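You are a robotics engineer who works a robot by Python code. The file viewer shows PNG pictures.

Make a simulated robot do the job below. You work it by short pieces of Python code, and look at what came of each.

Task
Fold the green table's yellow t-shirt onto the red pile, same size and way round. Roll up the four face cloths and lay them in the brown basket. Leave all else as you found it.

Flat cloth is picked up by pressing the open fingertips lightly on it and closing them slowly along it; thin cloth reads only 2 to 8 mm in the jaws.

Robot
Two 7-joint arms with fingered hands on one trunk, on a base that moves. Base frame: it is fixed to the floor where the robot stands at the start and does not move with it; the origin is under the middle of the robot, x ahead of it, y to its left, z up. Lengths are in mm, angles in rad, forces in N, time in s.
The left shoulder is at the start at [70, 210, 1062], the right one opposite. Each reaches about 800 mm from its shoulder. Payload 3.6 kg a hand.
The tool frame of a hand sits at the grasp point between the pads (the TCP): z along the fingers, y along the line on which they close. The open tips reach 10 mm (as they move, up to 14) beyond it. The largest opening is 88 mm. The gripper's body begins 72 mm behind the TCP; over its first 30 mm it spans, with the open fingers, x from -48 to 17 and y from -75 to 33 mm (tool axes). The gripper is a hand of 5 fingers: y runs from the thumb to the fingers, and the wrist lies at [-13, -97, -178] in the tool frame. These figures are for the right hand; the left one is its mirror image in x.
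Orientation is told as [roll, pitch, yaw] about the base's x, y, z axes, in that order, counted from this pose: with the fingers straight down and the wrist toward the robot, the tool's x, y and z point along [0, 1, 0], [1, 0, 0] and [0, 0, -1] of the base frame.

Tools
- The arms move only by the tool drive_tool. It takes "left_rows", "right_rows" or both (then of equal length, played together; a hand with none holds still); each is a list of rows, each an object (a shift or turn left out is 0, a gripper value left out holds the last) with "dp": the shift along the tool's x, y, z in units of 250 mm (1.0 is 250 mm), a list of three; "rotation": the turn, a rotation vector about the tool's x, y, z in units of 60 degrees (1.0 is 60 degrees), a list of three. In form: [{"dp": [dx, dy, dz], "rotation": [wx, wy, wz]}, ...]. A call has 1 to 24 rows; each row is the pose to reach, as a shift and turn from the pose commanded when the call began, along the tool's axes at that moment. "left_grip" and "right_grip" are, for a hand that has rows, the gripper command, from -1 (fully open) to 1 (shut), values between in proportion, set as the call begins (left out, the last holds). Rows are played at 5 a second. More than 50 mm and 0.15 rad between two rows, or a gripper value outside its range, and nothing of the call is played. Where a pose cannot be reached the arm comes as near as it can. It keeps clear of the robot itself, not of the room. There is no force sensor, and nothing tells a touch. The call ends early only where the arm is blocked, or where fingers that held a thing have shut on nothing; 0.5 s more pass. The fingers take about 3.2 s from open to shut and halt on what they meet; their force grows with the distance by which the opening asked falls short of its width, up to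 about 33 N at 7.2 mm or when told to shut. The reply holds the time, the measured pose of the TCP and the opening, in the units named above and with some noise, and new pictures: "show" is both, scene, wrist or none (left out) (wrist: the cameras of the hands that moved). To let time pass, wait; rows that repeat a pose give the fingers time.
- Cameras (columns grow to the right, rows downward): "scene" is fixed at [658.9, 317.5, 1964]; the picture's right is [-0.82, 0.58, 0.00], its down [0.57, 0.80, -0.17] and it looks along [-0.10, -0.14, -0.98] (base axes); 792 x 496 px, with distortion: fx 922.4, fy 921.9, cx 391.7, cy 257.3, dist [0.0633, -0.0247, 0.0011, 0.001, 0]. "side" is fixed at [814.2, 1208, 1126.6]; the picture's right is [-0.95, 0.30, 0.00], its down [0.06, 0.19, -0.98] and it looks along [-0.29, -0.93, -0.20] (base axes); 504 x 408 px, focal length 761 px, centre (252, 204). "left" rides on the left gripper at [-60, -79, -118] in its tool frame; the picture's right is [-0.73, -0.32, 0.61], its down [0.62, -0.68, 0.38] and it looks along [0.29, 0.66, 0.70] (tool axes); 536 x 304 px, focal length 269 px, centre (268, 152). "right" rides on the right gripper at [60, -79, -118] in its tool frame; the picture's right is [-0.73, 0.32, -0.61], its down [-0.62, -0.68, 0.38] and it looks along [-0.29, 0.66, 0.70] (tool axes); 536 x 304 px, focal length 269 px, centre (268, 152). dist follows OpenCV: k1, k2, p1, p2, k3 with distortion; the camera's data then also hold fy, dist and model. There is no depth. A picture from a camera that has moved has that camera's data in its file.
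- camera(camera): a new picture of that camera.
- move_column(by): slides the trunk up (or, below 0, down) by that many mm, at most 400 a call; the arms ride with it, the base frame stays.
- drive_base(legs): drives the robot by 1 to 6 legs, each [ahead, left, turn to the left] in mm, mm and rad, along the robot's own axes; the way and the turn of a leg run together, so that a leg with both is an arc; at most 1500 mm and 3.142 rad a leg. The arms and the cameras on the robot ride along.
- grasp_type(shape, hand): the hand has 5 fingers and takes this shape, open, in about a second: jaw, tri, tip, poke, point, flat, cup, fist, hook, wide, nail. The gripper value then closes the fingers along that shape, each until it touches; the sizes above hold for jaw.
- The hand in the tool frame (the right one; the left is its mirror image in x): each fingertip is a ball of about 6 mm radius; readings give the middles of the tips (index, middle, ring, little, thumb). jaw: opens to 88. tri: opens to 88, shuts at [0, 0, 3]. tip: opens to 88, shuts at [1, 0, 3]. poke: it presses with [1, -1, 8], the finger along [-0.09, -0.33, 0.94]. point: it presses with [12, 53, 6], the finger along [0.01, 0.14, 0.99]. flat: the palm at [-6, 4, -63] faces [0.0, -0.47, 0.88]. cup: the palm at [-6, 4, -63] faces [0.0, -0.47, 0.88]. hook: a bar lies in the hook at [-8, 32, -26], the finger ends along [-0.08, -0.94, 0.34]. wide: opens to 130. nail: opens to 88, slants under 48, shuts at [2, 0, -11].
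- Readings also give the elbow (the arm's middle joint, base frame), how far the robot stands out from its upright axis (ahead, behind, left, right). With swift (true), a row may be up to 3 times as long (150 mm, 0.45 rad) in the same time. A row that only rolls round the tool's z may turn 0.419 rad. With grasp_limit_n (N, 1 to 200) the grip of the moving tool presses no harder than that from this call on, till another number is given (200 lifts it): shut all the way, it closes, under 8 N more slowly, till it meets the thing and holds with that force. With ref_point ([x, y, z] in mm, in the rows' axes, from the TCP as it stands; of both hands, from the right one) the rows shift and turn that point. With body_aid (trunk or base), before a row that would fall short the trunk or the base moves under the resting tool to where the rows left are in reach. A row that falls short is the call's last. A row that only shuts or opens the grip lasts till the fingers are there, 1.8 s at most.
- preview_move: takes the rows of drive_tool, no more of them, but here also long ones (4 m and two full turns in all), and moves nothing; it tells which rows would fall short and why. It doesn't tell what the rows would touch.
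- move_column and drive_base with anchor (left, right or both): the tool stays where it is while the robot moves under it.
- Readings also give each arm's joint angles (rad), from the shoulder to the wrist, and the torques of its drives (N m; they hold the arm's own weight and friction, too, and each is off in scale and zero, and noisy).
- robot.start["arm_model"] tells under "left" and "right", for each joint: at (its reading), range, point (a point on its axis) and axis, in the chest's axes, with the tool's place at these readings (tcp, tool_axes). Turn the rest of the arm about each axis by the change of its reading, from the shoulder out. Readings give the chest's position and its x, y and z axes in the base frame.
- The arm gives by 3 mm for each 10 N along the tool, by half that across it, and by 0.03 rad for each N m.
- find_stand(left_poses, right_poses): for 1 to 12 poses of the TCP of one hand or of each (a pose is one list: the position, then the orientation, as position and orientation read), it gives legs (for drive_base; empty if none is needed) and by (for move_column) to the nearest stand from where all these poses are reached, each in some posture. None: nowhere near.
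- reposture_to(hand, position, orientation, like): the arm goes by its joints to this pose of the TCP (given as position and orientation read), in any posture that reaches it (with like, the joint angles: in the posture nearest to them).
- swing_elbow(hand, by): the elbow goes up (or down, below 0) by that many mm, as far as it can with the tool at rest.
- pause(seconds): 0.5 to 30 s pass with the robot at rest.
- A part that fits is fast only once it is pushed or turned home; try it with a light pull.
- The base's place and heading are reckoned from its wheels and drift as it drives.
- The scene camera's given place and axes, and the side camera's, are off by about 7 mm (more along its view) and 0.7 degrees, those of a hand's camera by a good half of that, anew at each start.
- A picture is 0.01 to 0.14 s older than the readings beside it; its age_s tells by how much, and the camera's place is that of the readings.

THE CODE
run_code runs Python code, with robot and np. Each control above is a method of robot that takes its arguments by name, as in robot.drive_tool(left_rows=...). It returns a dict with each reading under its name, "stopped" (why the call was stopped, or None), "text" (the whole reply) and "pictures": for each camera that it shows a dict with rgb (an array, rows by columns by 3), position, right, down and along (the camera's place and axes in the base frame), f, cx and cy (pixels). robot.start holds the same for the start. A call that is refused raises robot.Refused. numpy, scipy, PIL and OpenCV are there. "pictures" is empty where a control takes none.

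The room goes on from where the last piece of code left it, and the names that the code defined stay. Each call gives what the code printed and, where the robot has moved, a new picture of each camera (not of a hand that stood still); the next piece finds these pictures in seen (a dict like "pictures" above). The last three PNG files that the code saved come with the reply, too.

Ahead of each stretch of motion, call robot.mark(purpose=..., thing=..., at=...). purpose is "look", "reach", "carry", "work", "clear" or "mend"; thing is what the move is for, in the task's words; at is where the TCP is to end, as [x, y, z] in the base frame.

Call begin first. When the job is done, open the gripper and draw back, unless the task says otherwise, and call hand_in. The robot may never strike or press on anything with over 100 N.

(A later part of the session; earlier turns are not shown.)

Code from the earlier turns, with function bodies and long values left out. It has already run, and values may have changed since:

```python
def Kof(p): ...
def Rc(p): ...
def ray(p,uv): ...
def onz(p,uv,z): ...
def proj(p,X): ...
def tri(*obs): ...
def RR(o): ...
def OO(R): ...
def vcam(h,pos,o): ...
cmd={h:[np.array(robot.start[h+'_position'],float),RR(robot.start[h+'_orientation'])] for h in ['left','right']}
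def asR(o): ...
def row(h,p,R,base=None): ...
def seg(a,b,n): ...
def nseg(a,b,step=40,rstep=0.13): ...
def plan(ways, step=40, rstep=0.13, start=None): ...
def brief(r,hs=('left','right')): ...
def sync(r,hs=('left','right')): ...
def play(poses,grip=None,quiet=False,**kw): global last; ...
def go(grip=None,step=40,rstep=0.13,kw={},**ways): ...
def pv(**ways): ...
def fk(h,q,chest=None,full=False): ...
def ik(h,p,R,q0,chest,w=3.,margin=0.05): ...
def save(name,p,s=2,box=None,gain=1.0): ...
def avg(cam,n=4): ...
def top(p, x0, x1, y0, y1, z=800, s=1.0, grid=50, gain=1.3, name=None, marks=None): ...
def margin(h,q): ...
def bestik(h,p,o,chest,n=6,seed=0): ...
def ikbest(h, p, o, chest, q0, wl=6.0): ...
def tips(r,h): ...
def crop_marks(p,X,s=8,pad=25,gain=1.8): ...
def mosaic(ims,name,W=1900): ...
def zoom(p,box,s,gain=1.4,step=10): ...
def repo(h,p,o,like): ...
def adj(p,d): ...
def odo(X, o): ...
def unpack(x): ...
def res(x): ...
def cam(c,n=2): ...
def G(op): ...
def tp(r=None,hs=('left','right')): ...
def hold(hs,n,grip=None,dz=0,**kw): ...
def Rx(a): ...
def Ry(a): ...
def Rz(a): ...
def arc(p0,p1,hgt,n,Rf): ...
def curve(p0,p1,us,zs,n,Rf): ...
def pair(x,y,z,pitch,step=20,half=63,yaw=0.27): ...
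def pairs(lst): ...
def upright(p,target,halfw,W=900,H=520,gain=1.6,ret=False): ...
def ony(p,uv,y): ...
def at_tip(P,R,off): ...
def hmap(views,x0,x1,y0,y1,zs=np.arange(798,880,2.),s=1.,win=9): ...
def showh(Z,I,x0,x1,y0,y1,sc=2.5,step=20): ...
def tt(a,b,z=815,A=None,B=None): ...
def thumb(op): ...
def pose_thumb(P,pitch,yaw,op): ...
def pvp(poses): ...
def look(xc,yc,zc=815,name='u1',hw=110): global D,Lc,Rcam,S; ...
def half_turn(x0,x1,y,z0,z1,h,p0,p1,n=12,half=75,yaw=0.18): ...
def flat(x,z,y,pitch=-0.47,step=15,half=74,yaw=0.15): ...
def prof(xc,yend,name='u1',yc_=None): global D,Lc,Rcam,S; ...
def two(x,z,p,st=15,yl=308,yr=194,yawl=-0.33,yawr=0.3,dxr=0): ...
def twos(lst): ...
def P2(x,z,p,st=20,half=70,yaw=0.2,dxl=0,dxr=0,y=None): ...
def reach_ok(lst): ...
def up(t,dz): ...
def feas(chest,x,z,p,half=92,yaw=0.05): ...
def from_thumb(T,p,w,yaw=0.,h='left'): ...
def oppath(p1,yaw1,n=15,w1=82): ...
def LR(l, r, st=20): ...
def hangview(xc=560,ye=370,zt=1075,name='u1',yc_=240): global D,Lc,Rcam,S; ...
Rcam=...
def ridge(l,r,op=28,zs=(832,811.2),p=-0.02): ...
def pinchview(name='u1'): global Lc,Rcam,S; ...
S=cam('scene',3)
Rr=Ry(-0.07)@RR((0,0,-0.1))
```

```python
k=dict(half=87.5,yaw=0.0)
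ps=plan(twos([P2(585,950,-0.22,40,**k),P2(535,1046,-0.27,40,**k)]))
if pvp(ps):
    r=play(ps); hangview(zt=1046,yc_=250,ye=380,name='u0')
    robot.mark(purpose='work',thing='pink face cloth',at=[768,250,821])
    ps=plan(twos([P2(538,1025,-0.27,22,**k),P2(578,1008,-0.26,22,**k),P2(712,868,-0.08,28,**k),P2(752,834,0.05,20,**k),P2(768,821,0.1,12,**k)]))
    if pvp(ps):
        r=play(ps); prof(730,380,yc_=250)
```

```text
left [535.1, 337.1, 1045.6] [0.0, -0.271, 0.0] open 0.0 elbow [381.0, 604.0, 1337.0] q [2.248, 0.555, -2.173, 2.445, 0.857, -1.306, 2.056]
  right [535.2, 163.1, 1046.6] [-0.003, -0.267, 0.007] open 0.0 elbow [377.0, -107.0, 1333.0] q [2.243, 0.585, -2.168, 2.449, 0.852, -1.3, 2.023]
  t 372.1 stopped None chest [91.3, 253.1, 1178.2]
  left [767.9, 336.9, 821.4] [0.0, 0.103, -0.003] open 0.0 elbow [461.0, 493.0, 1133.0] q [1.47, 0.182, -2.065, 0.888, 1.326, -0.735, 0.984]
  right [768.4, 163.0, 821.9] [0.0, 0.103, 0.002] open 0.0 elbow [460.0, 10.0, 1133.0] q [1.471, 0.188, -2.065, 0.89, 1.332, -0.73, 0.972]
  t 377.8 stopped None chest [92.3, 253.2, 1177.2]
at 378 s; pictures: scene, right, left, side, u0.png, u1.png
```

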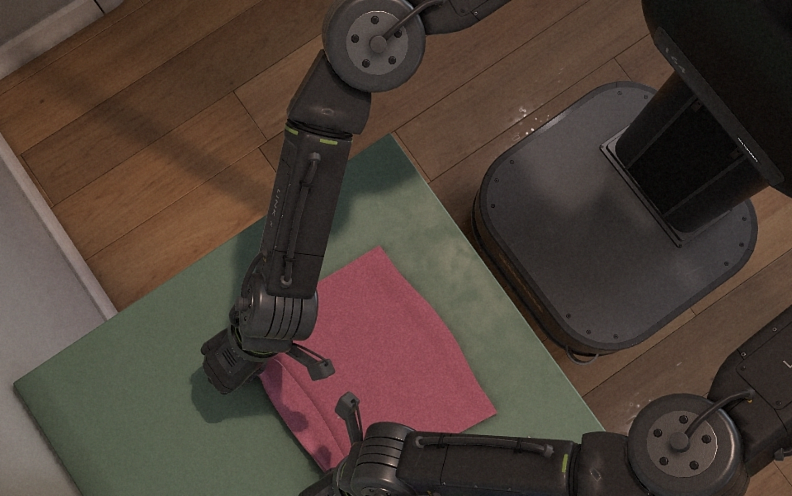

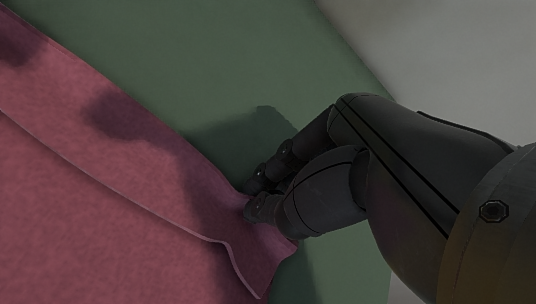

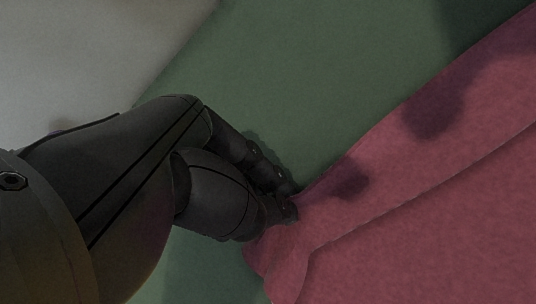

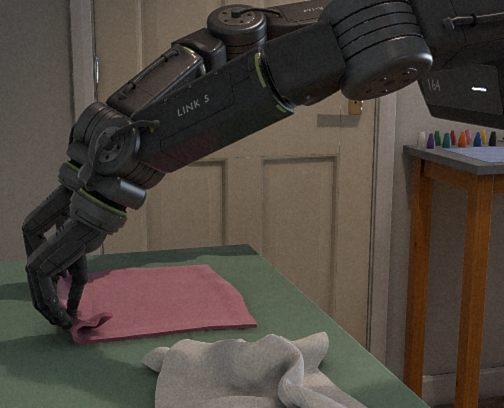

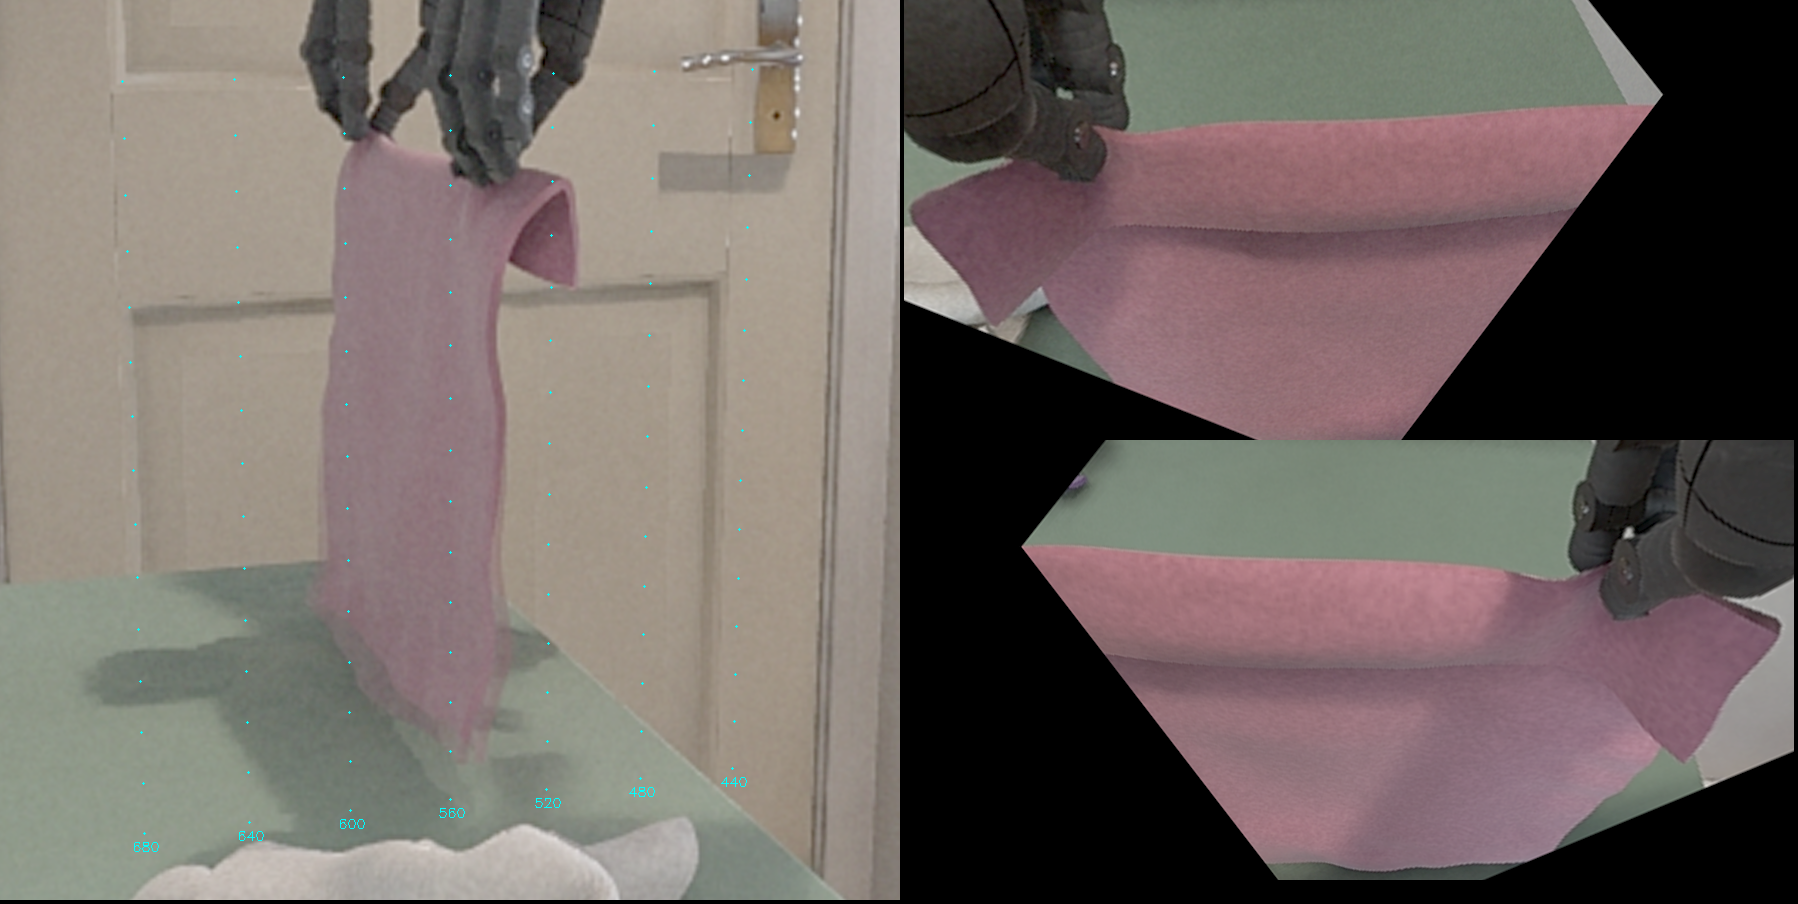

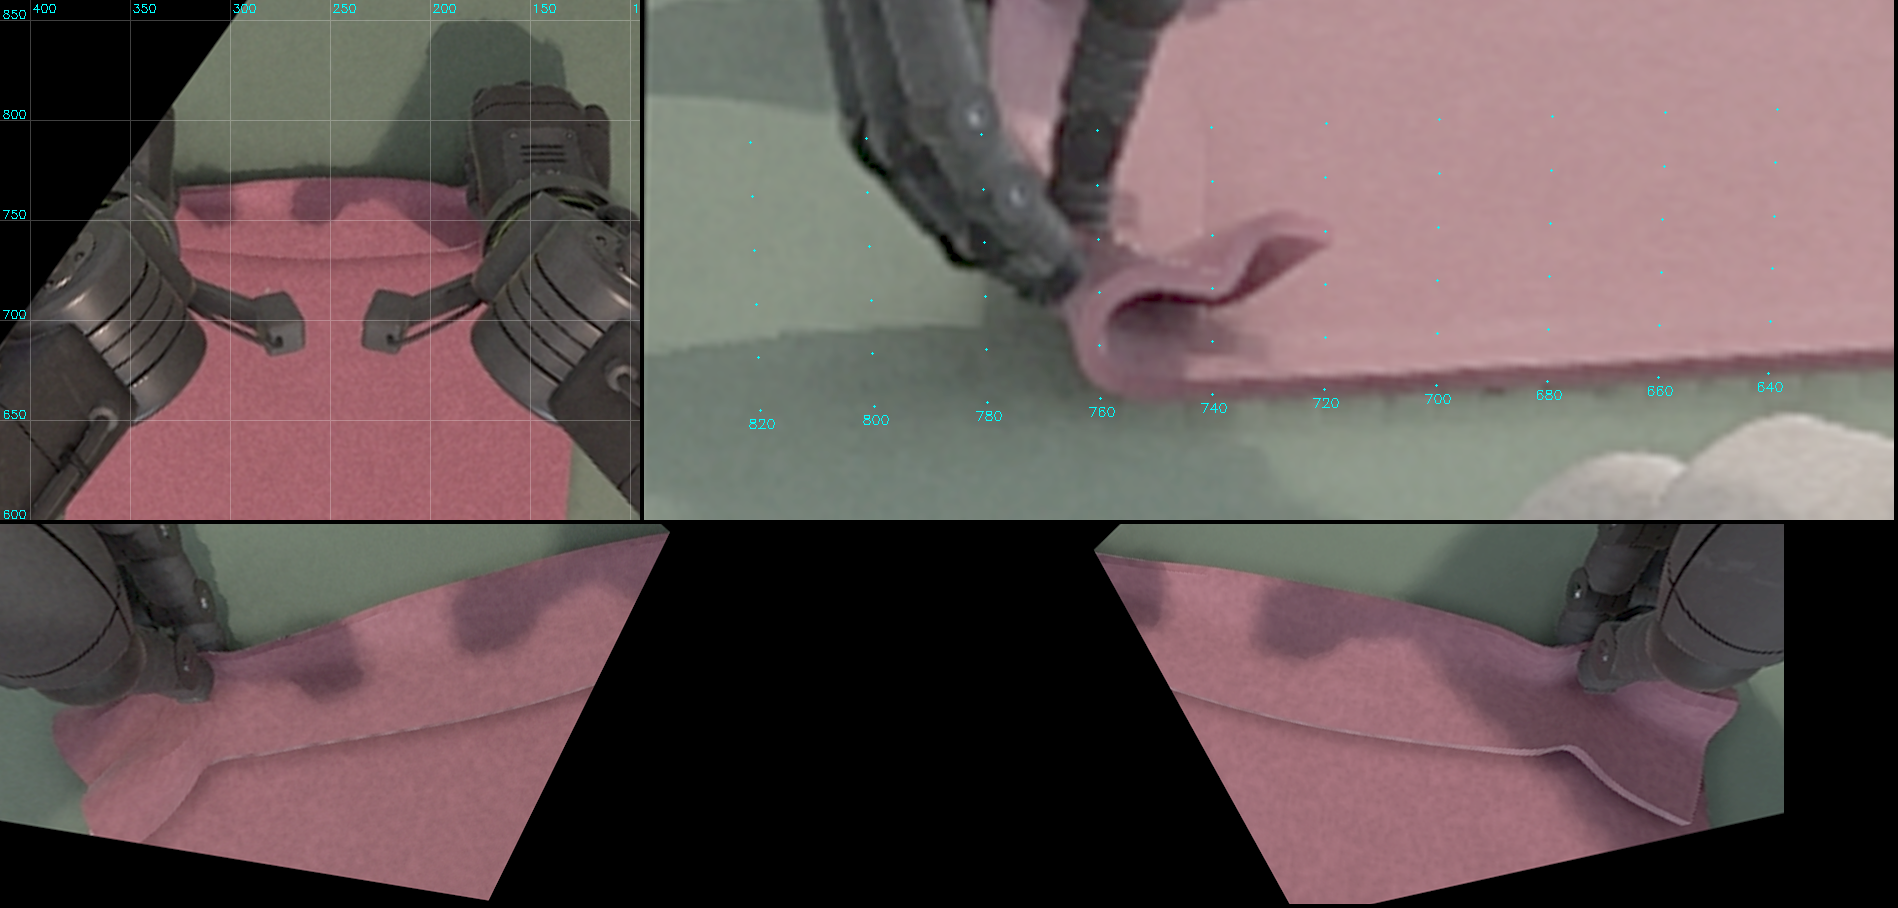

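```python
robot.mark(purpose='work',thing='pink face cloth',at=[688,250,822])
k=dict(half=89,yaw=0.0)
ps=plan(twos([P2(765,837,-0.17,12,**k),P2(754,847,-0.47,12,**k),P2(735,848,-0.72,12,**k),P2(714,842,-0.79,11,**k),P2(698,833,-0.78,10,**k),P2(688,822,-0.72,8,**k)]),rstep=0.14)
if pvp(ps):
    r=play(ps); tp(); prof(715,380,yc_=250)
```

```text
left [687.7, 338.5, 822.8] [-0.002, -0.723, 0.003] open 0.0 elbow [412.0, 583.0, 1052.0] q [1.147, 0.487, -1.958, 1.614, -0.405, -1.269, 2.07]
  right [687.5, 161.9, 823.3] [-0.003, -0.723, 0.002] open 0.0 elbow [414.0, -78.0, 1060.0] q [1.182, 0.485, -2.005, 1.62, -0.391, -1.274, 2.1]
  t 381.0 stopped None chest [90.8, 253.1, 1178.6]
   left tool tips [[-5.9, 4.2, 3.4], [10.4, 2.0, 4.3], [23.2, -1.8, -0.6], [35.8, 0.5, -9.9], [0.6, -4.8, 1.6]] 
      z bottoms [817.  814.9 816.  824.5 812.4] tq [11.3, 1.98, 3.08, 0.34, -0.07, -0.31, -0.05]
   right tool tips [[6.2, 5.0, 3.4], [-7.9, 1.9, 2.5], [-22.8, -2.1, 0.1], [-34.8, -1.0, -10.7], [-1.2, -5.9, 1.9]] 
      z bottoms [818.  816.7 815.9 824.7 812. ] tq [11.77, 1.01, 4.33, 0.78, -0.41, -0.45, -0.09]
at 381 s; pictures: scene, right, left, side, u1.png
```

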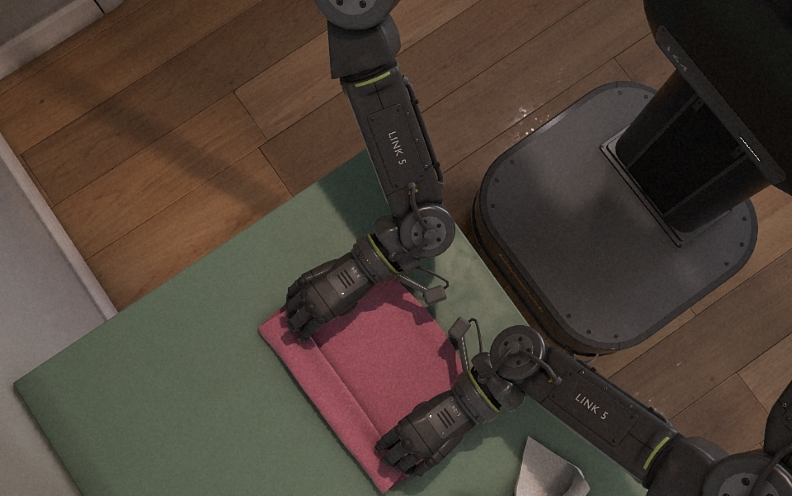

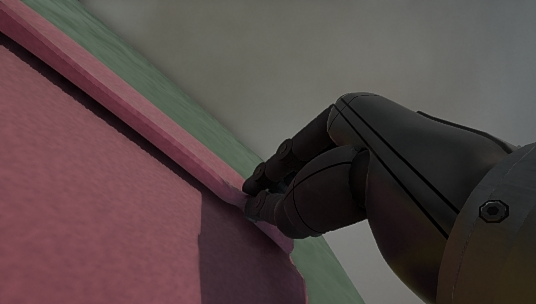

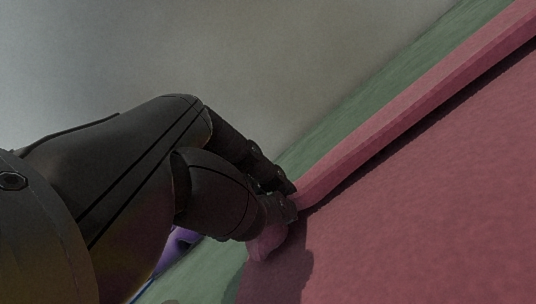

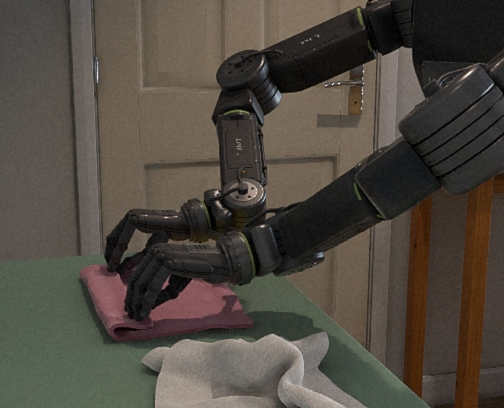

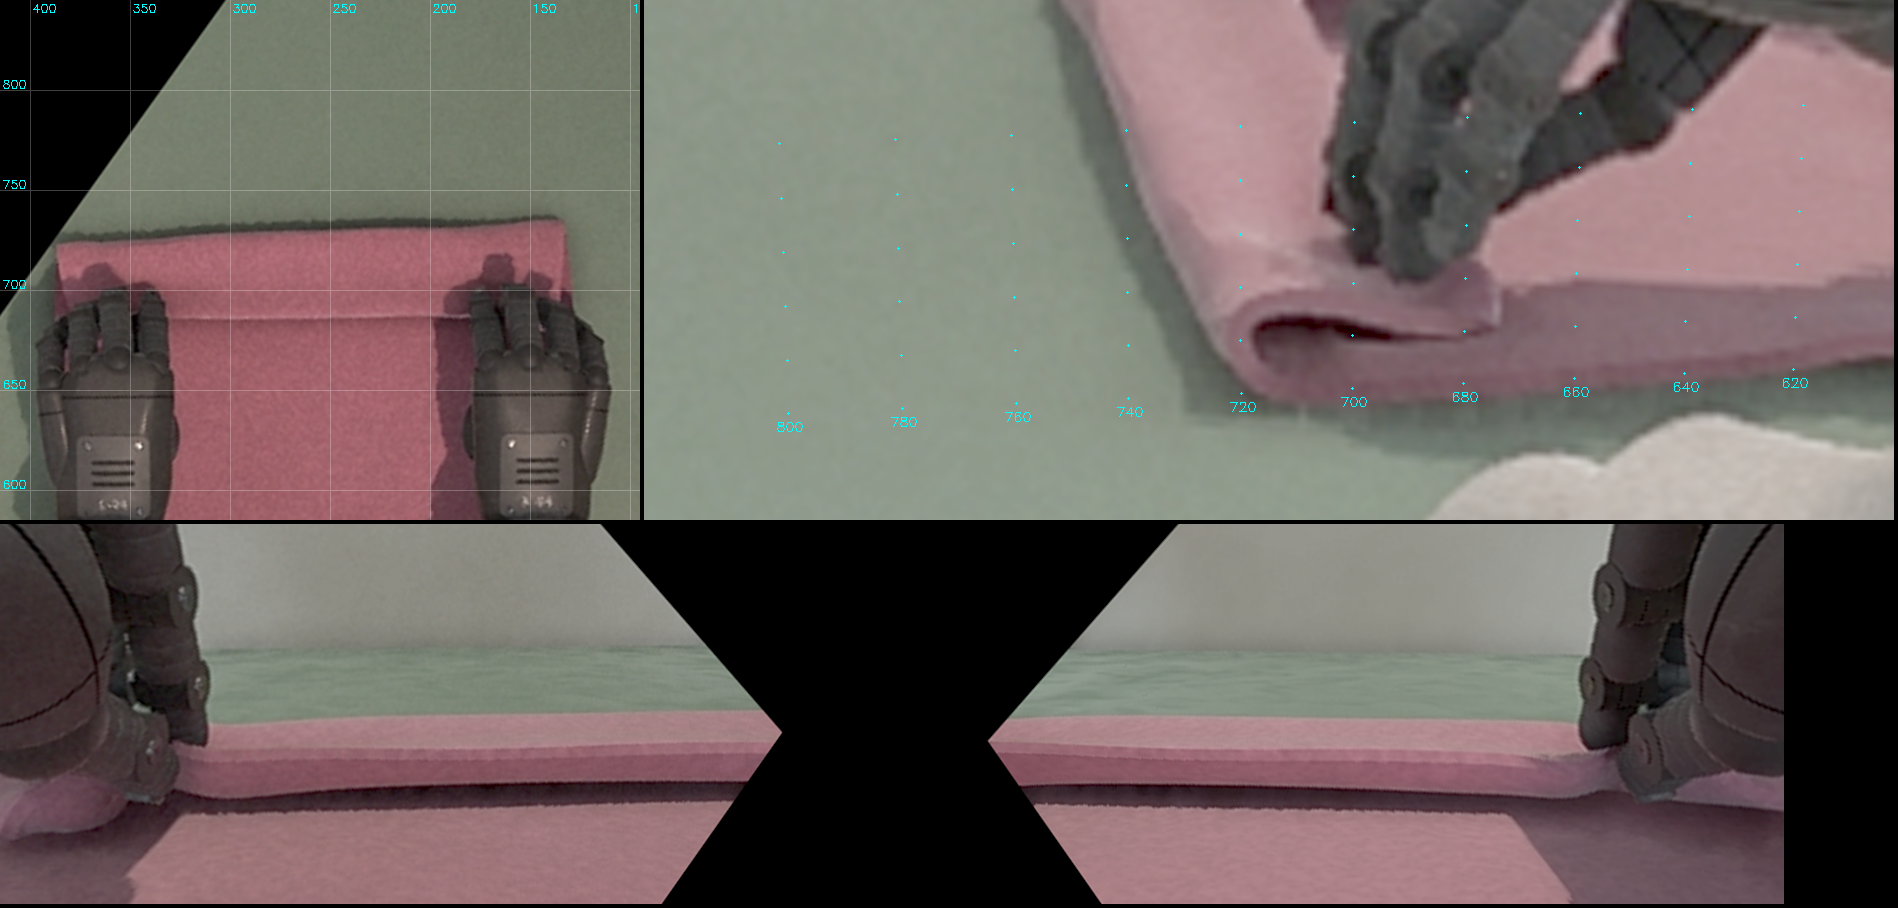

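```python
robot.mark(purpose='reach',thing='pink face cloth',at=[722,250,850])
k=dict(half=87,yaw=0.0)
def release_to(xf,zf,xr,pr,dxl=0,dxr=0,op=24,zhi=856,half=87,y=None,p0=-0.72):
    k=dict(half=half,yaw=0.0,y=y)
    h0=(cmd['left'][0][1]-cmd['right'][0][1])/2;y0=(cmd['left'][0][1]+cmd['right'][0][1])/2
    k0=dict(half=h0,yaw=0.0,y=y0,dxl=cmd['left'][0][0]-xf,dxr=cmd['right'][0][0]-xf)
    return plan(twos([P2(xf-1,zf+6,p0,2.1,**k0),P2(xf-12,zf+11,p0+0.03,7,**k0),P2(xf-8,zhi-4,-0.45,15,**k0),P2((xf+xr)/2,zhi+3,0.0,15,**k),P2(xr+3,zhi-5,pr,15,dxl=dxl,dxr=dxr,**k)]),rstep=0.14)
for pr in (0.48,0.42,0.36):
    ps=release_to(688,822,718,pr,-4,4)
    if pvp(ps):
        print(pr); r=play(ps,{'left':G(24),'right':G(24)}); tp(); prof(710,380,yc_=250); break
```

```text
0.48
  left [716.8, 336.6, 851.5] [0.002, 0.483, 0.002] open 25.0 elbow [460.0, 486.0, 1125.0] q [1.403, 0.169, -1.712, 0.761, 1.475, -1.199, 0.635]
  right [725.2, 163.7, 852.0] [0.002, 0.476, 0.003] open 25.7 elbow [460.0, 29.0, 1126.0] q [1.408, 0.136, -1.737, 0.675, 1.522, -1.182, 0.572]
  t 384.7 stopped None chest [91.7, 253.2, 1179.9]
   left tool tips [[-4.9, 18.0, 4.2], [9.5, 18.2, 2.8], [23.5, 17.9, -0.3], [35.5, 19.9, -10.7], [0.3, -19.2, 2.0]] 
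      z bottoms [833.4 834.6 837.5 845.8 852.6] tq [17.1, -0.18, 3.3, -0.99, -0.16, 0.22, -0.03]
   right tool tips [[4.9, 18.2, 2.5], [-9.0, 18.6, 3.5], [-22.8, 18.2, 0.2], [-35.7, 18.9, -10.0], [-0.6, -18.8, 2.1]] 
      z bottoms [835.4 834.4 837.4 846.2 852.7] tq [15.85, -0.16, 3.42, -0.33, -0.18, 0.2, 0.06]
at 385 s; pictures: scene, right, left, side, u1.png
```

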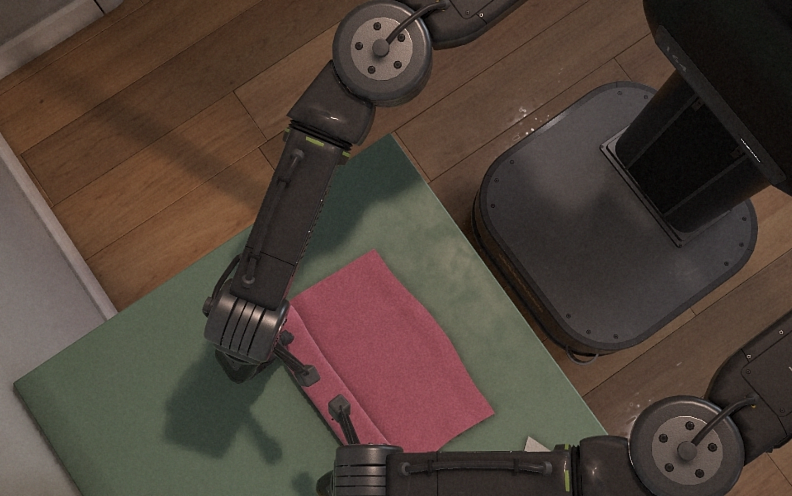

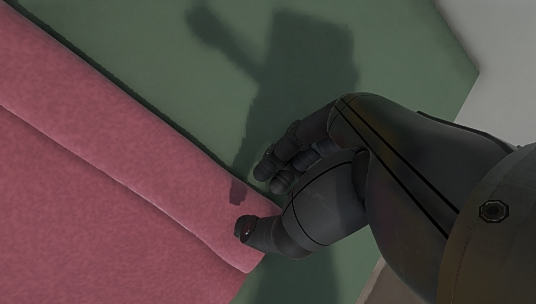

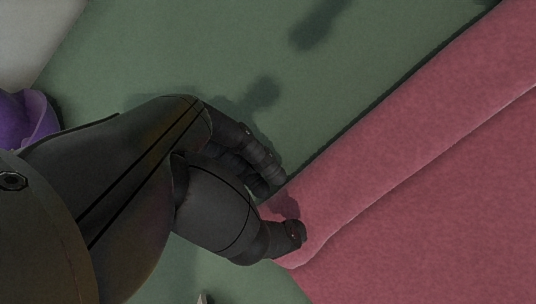

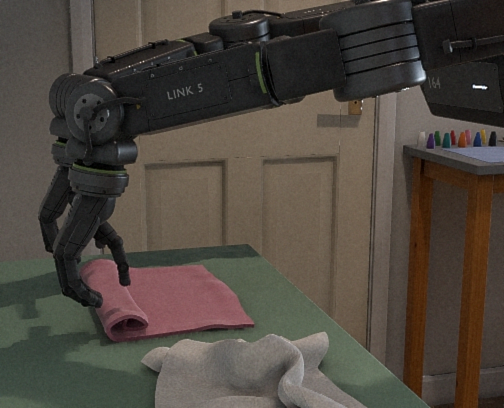

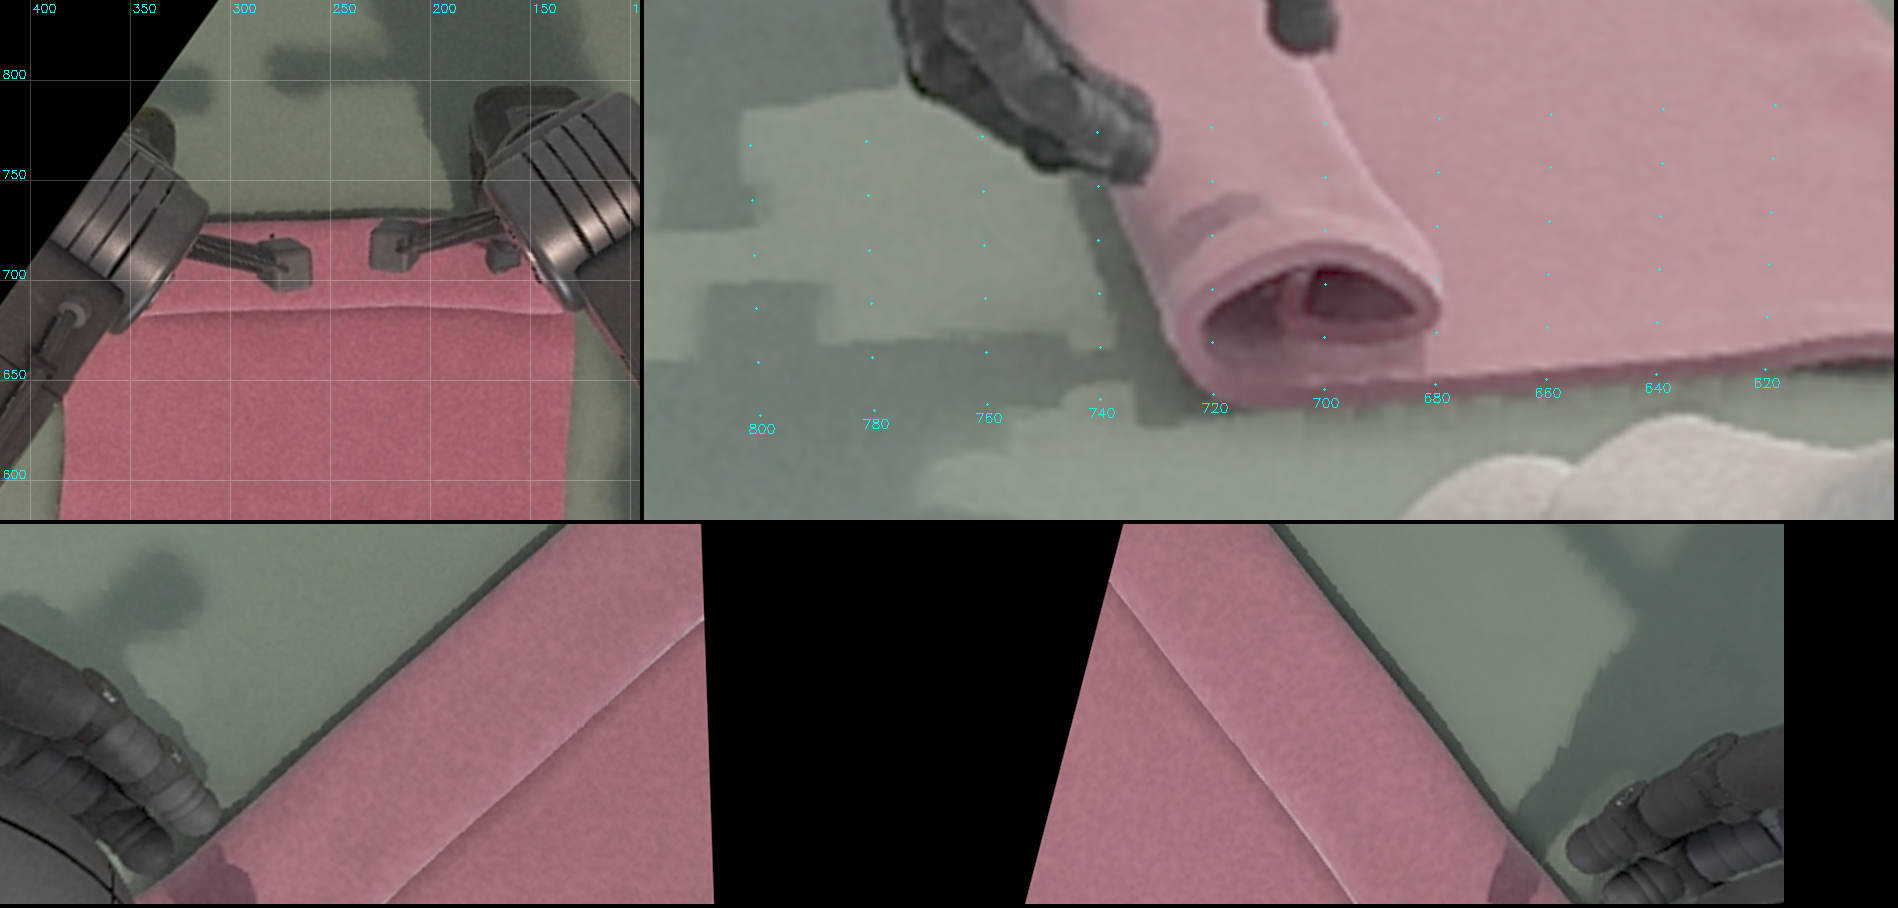

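```python
robot.mark(purpose='reach',thing='pink face cloth',at=[719,250,818])
k=dict(half=87,yaw=0.0,dxl=-2,dxr=2)
r=play(plan(twos([P2(721,834,0.47,10,**k),P2(719,819.3,0.46,7,**k)])),quiet=True)
r=play(plan(twos([P2(719,817.3,0.4,0.45,**k)])),{'left':1,'right':1}); tp(); prof(710,380,yc_=250)
```

```text
left [717.0, 336.5, 817.5] [-0.002, 0.4, -0.002] open 0.0 elbow [456.0, 497.0, 1108.0] q [1.349, 0.204, -1.737, 0.84, 1.377, -1.077, 0.726]
  right [720.4, 163.6, 818.7] [-0.002, 0.401, 0.002] open 0.0 elbow [455.9, 11.0, 1112.0] q [1.365, 0.194, -1.77, 0.808, 1.419, -1.063, 0.696]
  t 388.5 stopped None chest [92.0, 253.3, 1179.9]
   left tool tips [[-5.8, 4.0, 5.0], [9.6, 2.8, 5.2], [23.1, 1.9, -0.3], [36.1, 0.3, -10.5], [0.4, -9.3, 3.9]] 
      z bottoms [805.3 805.6 811.  821.  811.5] tq [16.22, 0.6, 3.37, -0.66, -0.07, 0.12, -0.04]
   right tool tips [[5.5, 4.1, 4.3], [-9.3, 3.5, 3.9], [-22.1, -0.7, 1.0], [-36.4, 0.0, -10.2], [-0.7, -9.7, 3.3]] 
      z bottoms [807.1 807.8 812.1 822.2 813.4] tq [14.79, -0.38, 3.57, -0.41, -0.01, -0.1, -0.05]
at 389 s; pictures: scene, right, left, side, u1.png
```

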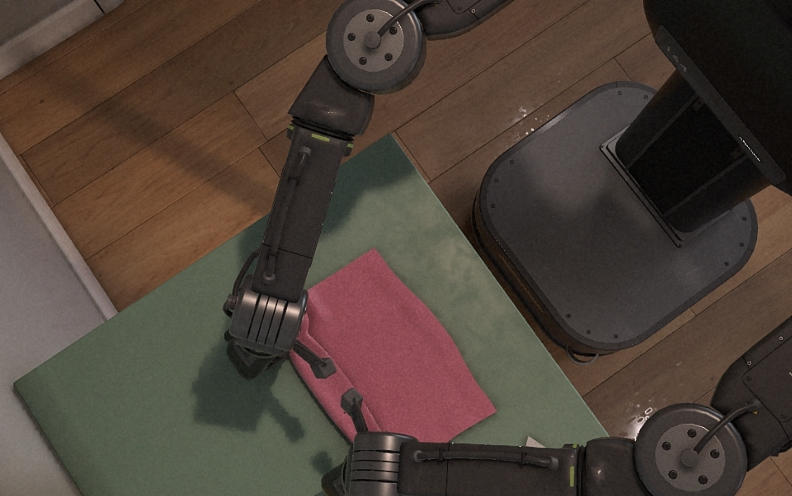

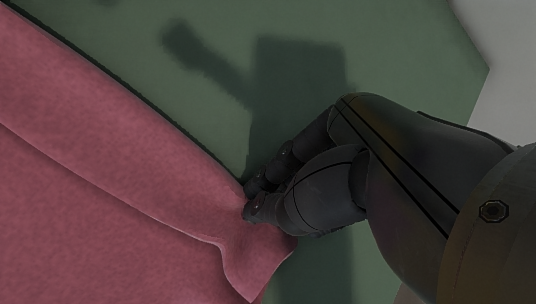

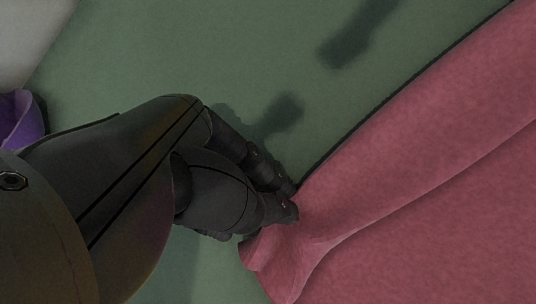

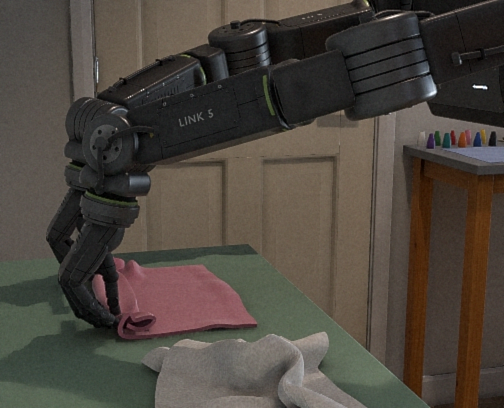

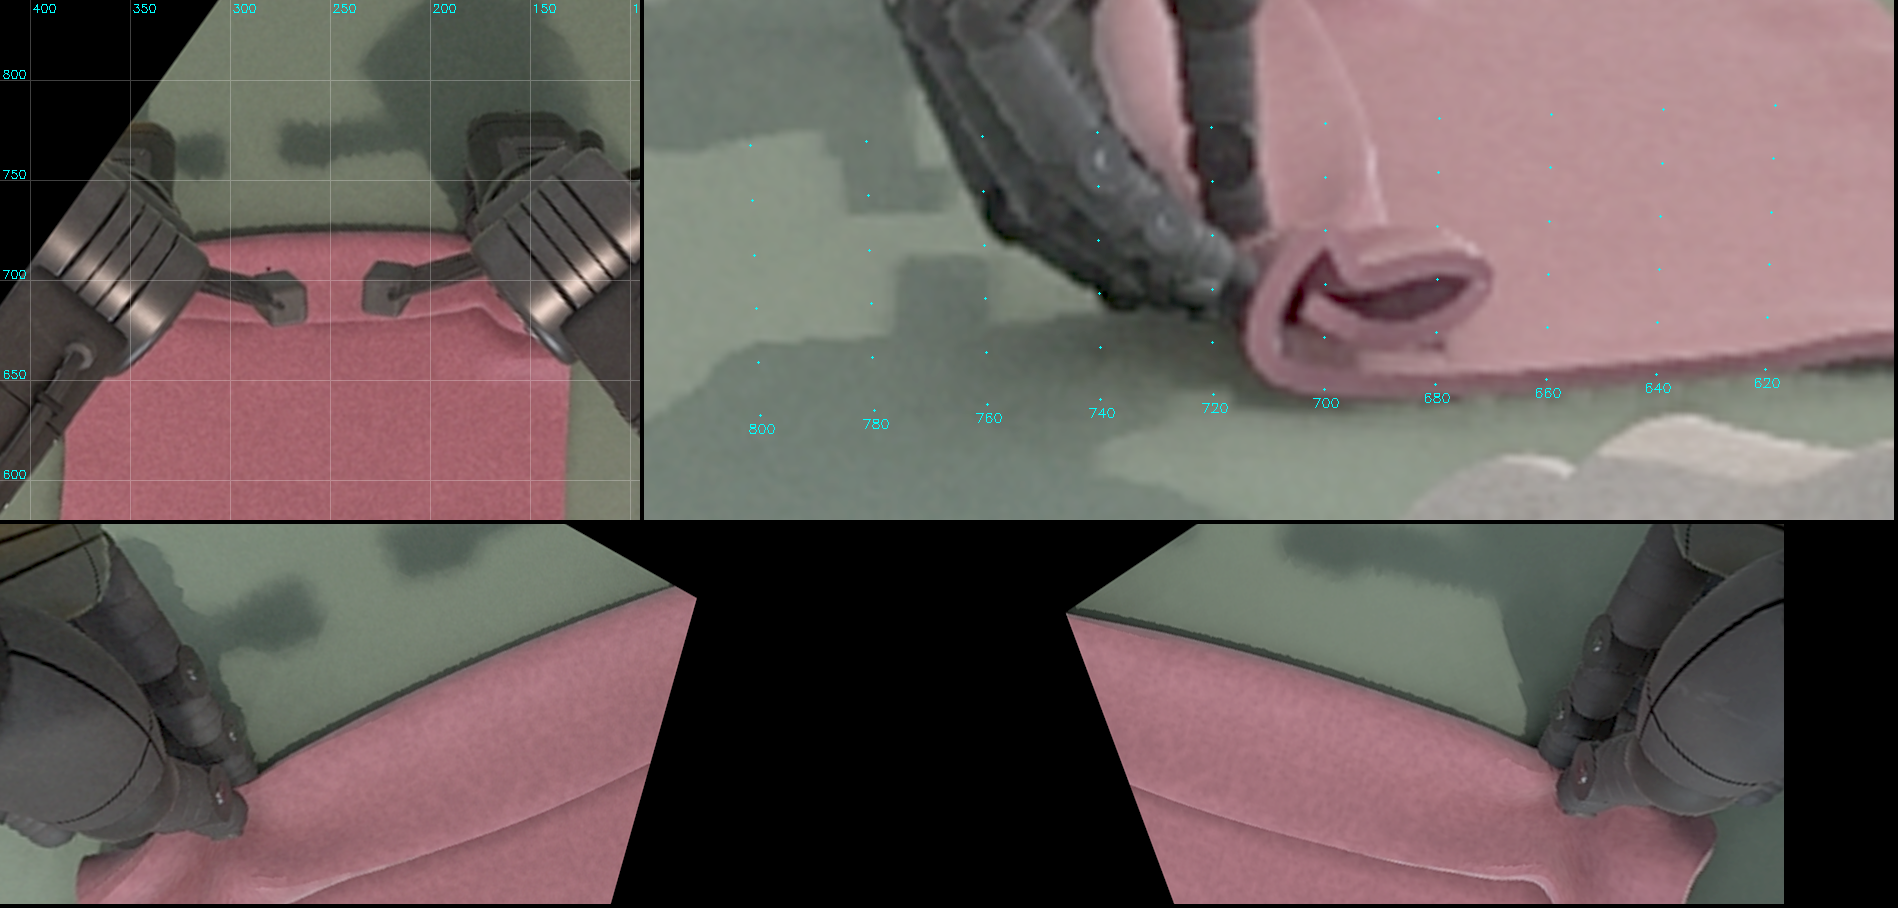

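```python
robot.mark(purpose='work',thing='pink face cloth',at=[652,250,827])
k=dict(half=88.5,yaw=0.0)
ps=plan(twos([P2(722,825,0.13,10,dxl=-1,dxr=1,**k),P2(717,838,-0.28,12,**k),P2(701,846,-0.7,12,**k),P2(682,844,-0.82,10,**k)]),rstep=0.14)
if pvp(ps):
    r=play(ps); tp(); prof(690,380,yc_=250)
```

```text
left [681.1, 337.9, 844.0] [-0.003, -0.817, 0.005] open 0.0 elbow [408.0, 588.0, 1049.0] q [1.127, 0.508, -1.939, 1.669, -0.508, -1.346, 2.065]
  right [680.7, 162.1, 845.7] [-0.005, -0.819, 0.007] open 0.0 elbow [410.0, -85.0, 1058.0] q [1.166, 0.513, -1.988, 1.679, -0.494, -1.349, 2.091]
  t 391.7 stopped None chest [90.9, 253.2, 1178.8]
   left tool tips [[-6.5, 4.6, 3.8], [9.9, 4.5, 4.4], [22.6, -1.9, -0.7], [36.1, 0.3, -10.5], [-0.2, -5.1, 2.9]] 
      z bottoms [838.8 838.2 837.  845.3 832.3] tq [12.39, 2.21, 4.42, -0.05, -0.49, -0.85, -0.06]
   right tool tips [[5.6, 3.2, 4.5], [-9.3, 3.5, 3.9], [-22.1, -0.7, 1.0], [-36.4, 0.0, -10.2], [-1.3, -4.2, 2.5]] 
      z bottoms [838.9 839.6 838.6 846.8 834.9] tq [11.06, 2.15, 4.73, 0.77, -0.53, -0.75, -0.04]
at 392 s; pictures: scene, right, left, side, u1.png
```

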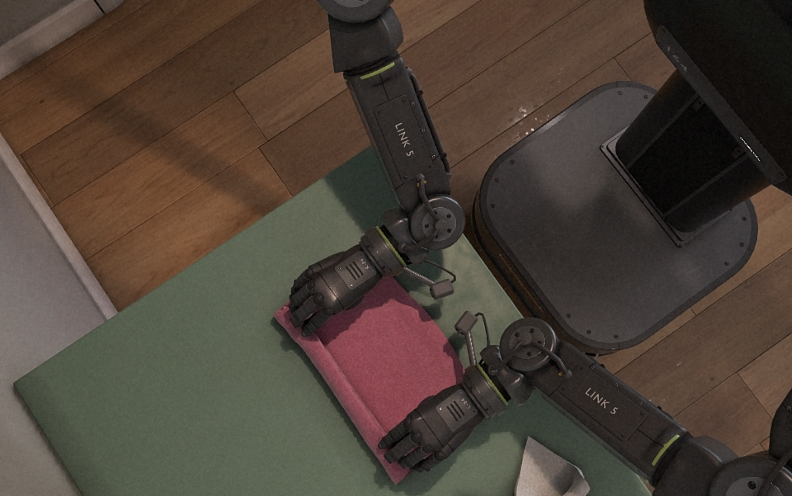

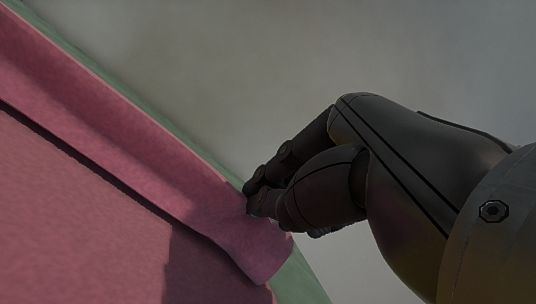

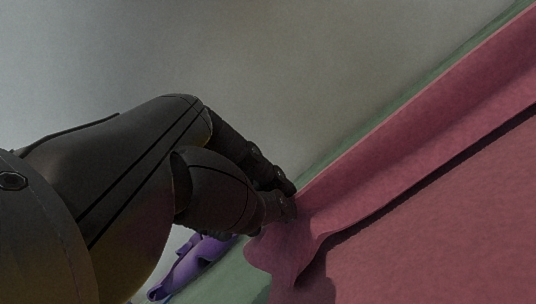

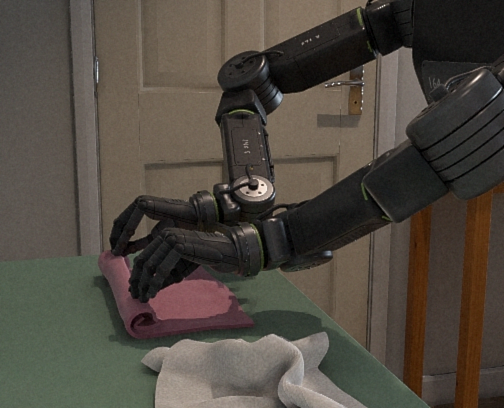

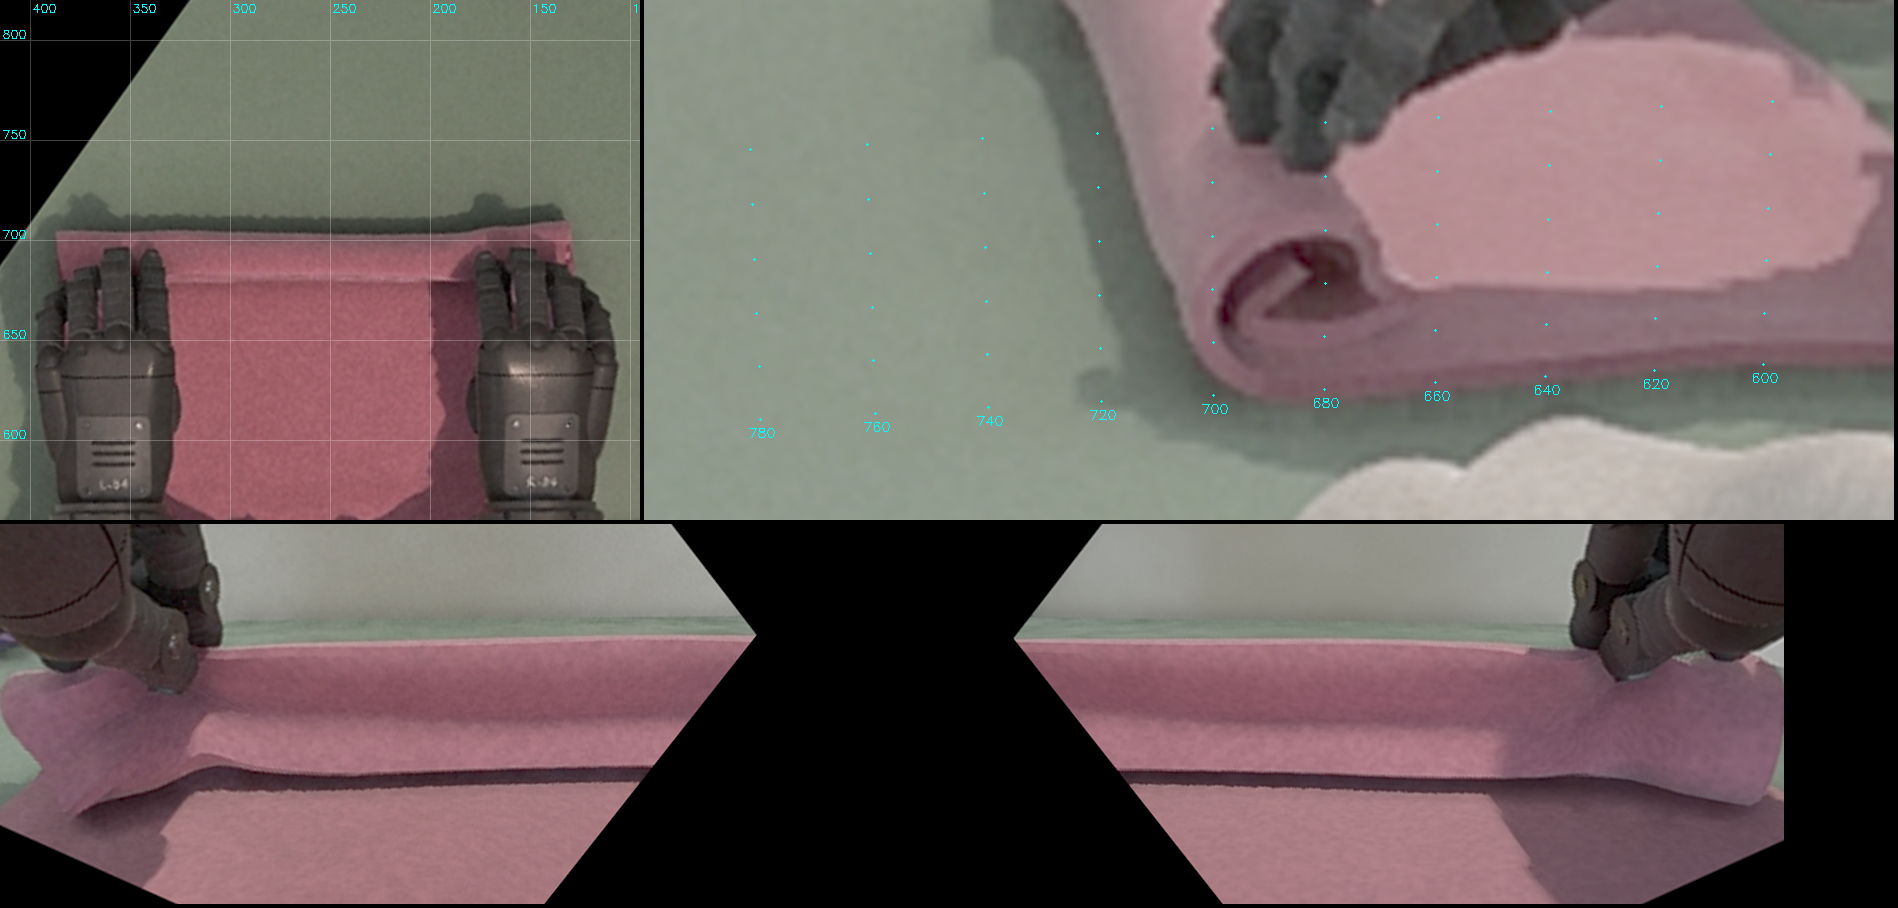

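```python
r=play(plan(twos([P2(682,853,-0.82,4.5,**k)]))); prof(690,380,yc_=250)
```

```text
left [681.2, 337.9, 853.2] [-0.002, -0.817, 0.005] open 0.0 elbow [402.0, 595.0, 1044.0] q [1.098, 0.534, -1.869, 1.698, -0.518, -1.33, 2.004]
  right [680.7, 162.0, 854.0] [-0.007, -0.817, 0.007] open 0.0 elbow [404.0, -92.0, 1053.0] q [1.14, 0.539, -1.923, 1.707, -0.506, -1.332, 2.035]
  t 392.6 stopped None chest [90.8, 253.2, 1178.3]
at 393 s; pictures: scene, right, left, side, u1.png
```

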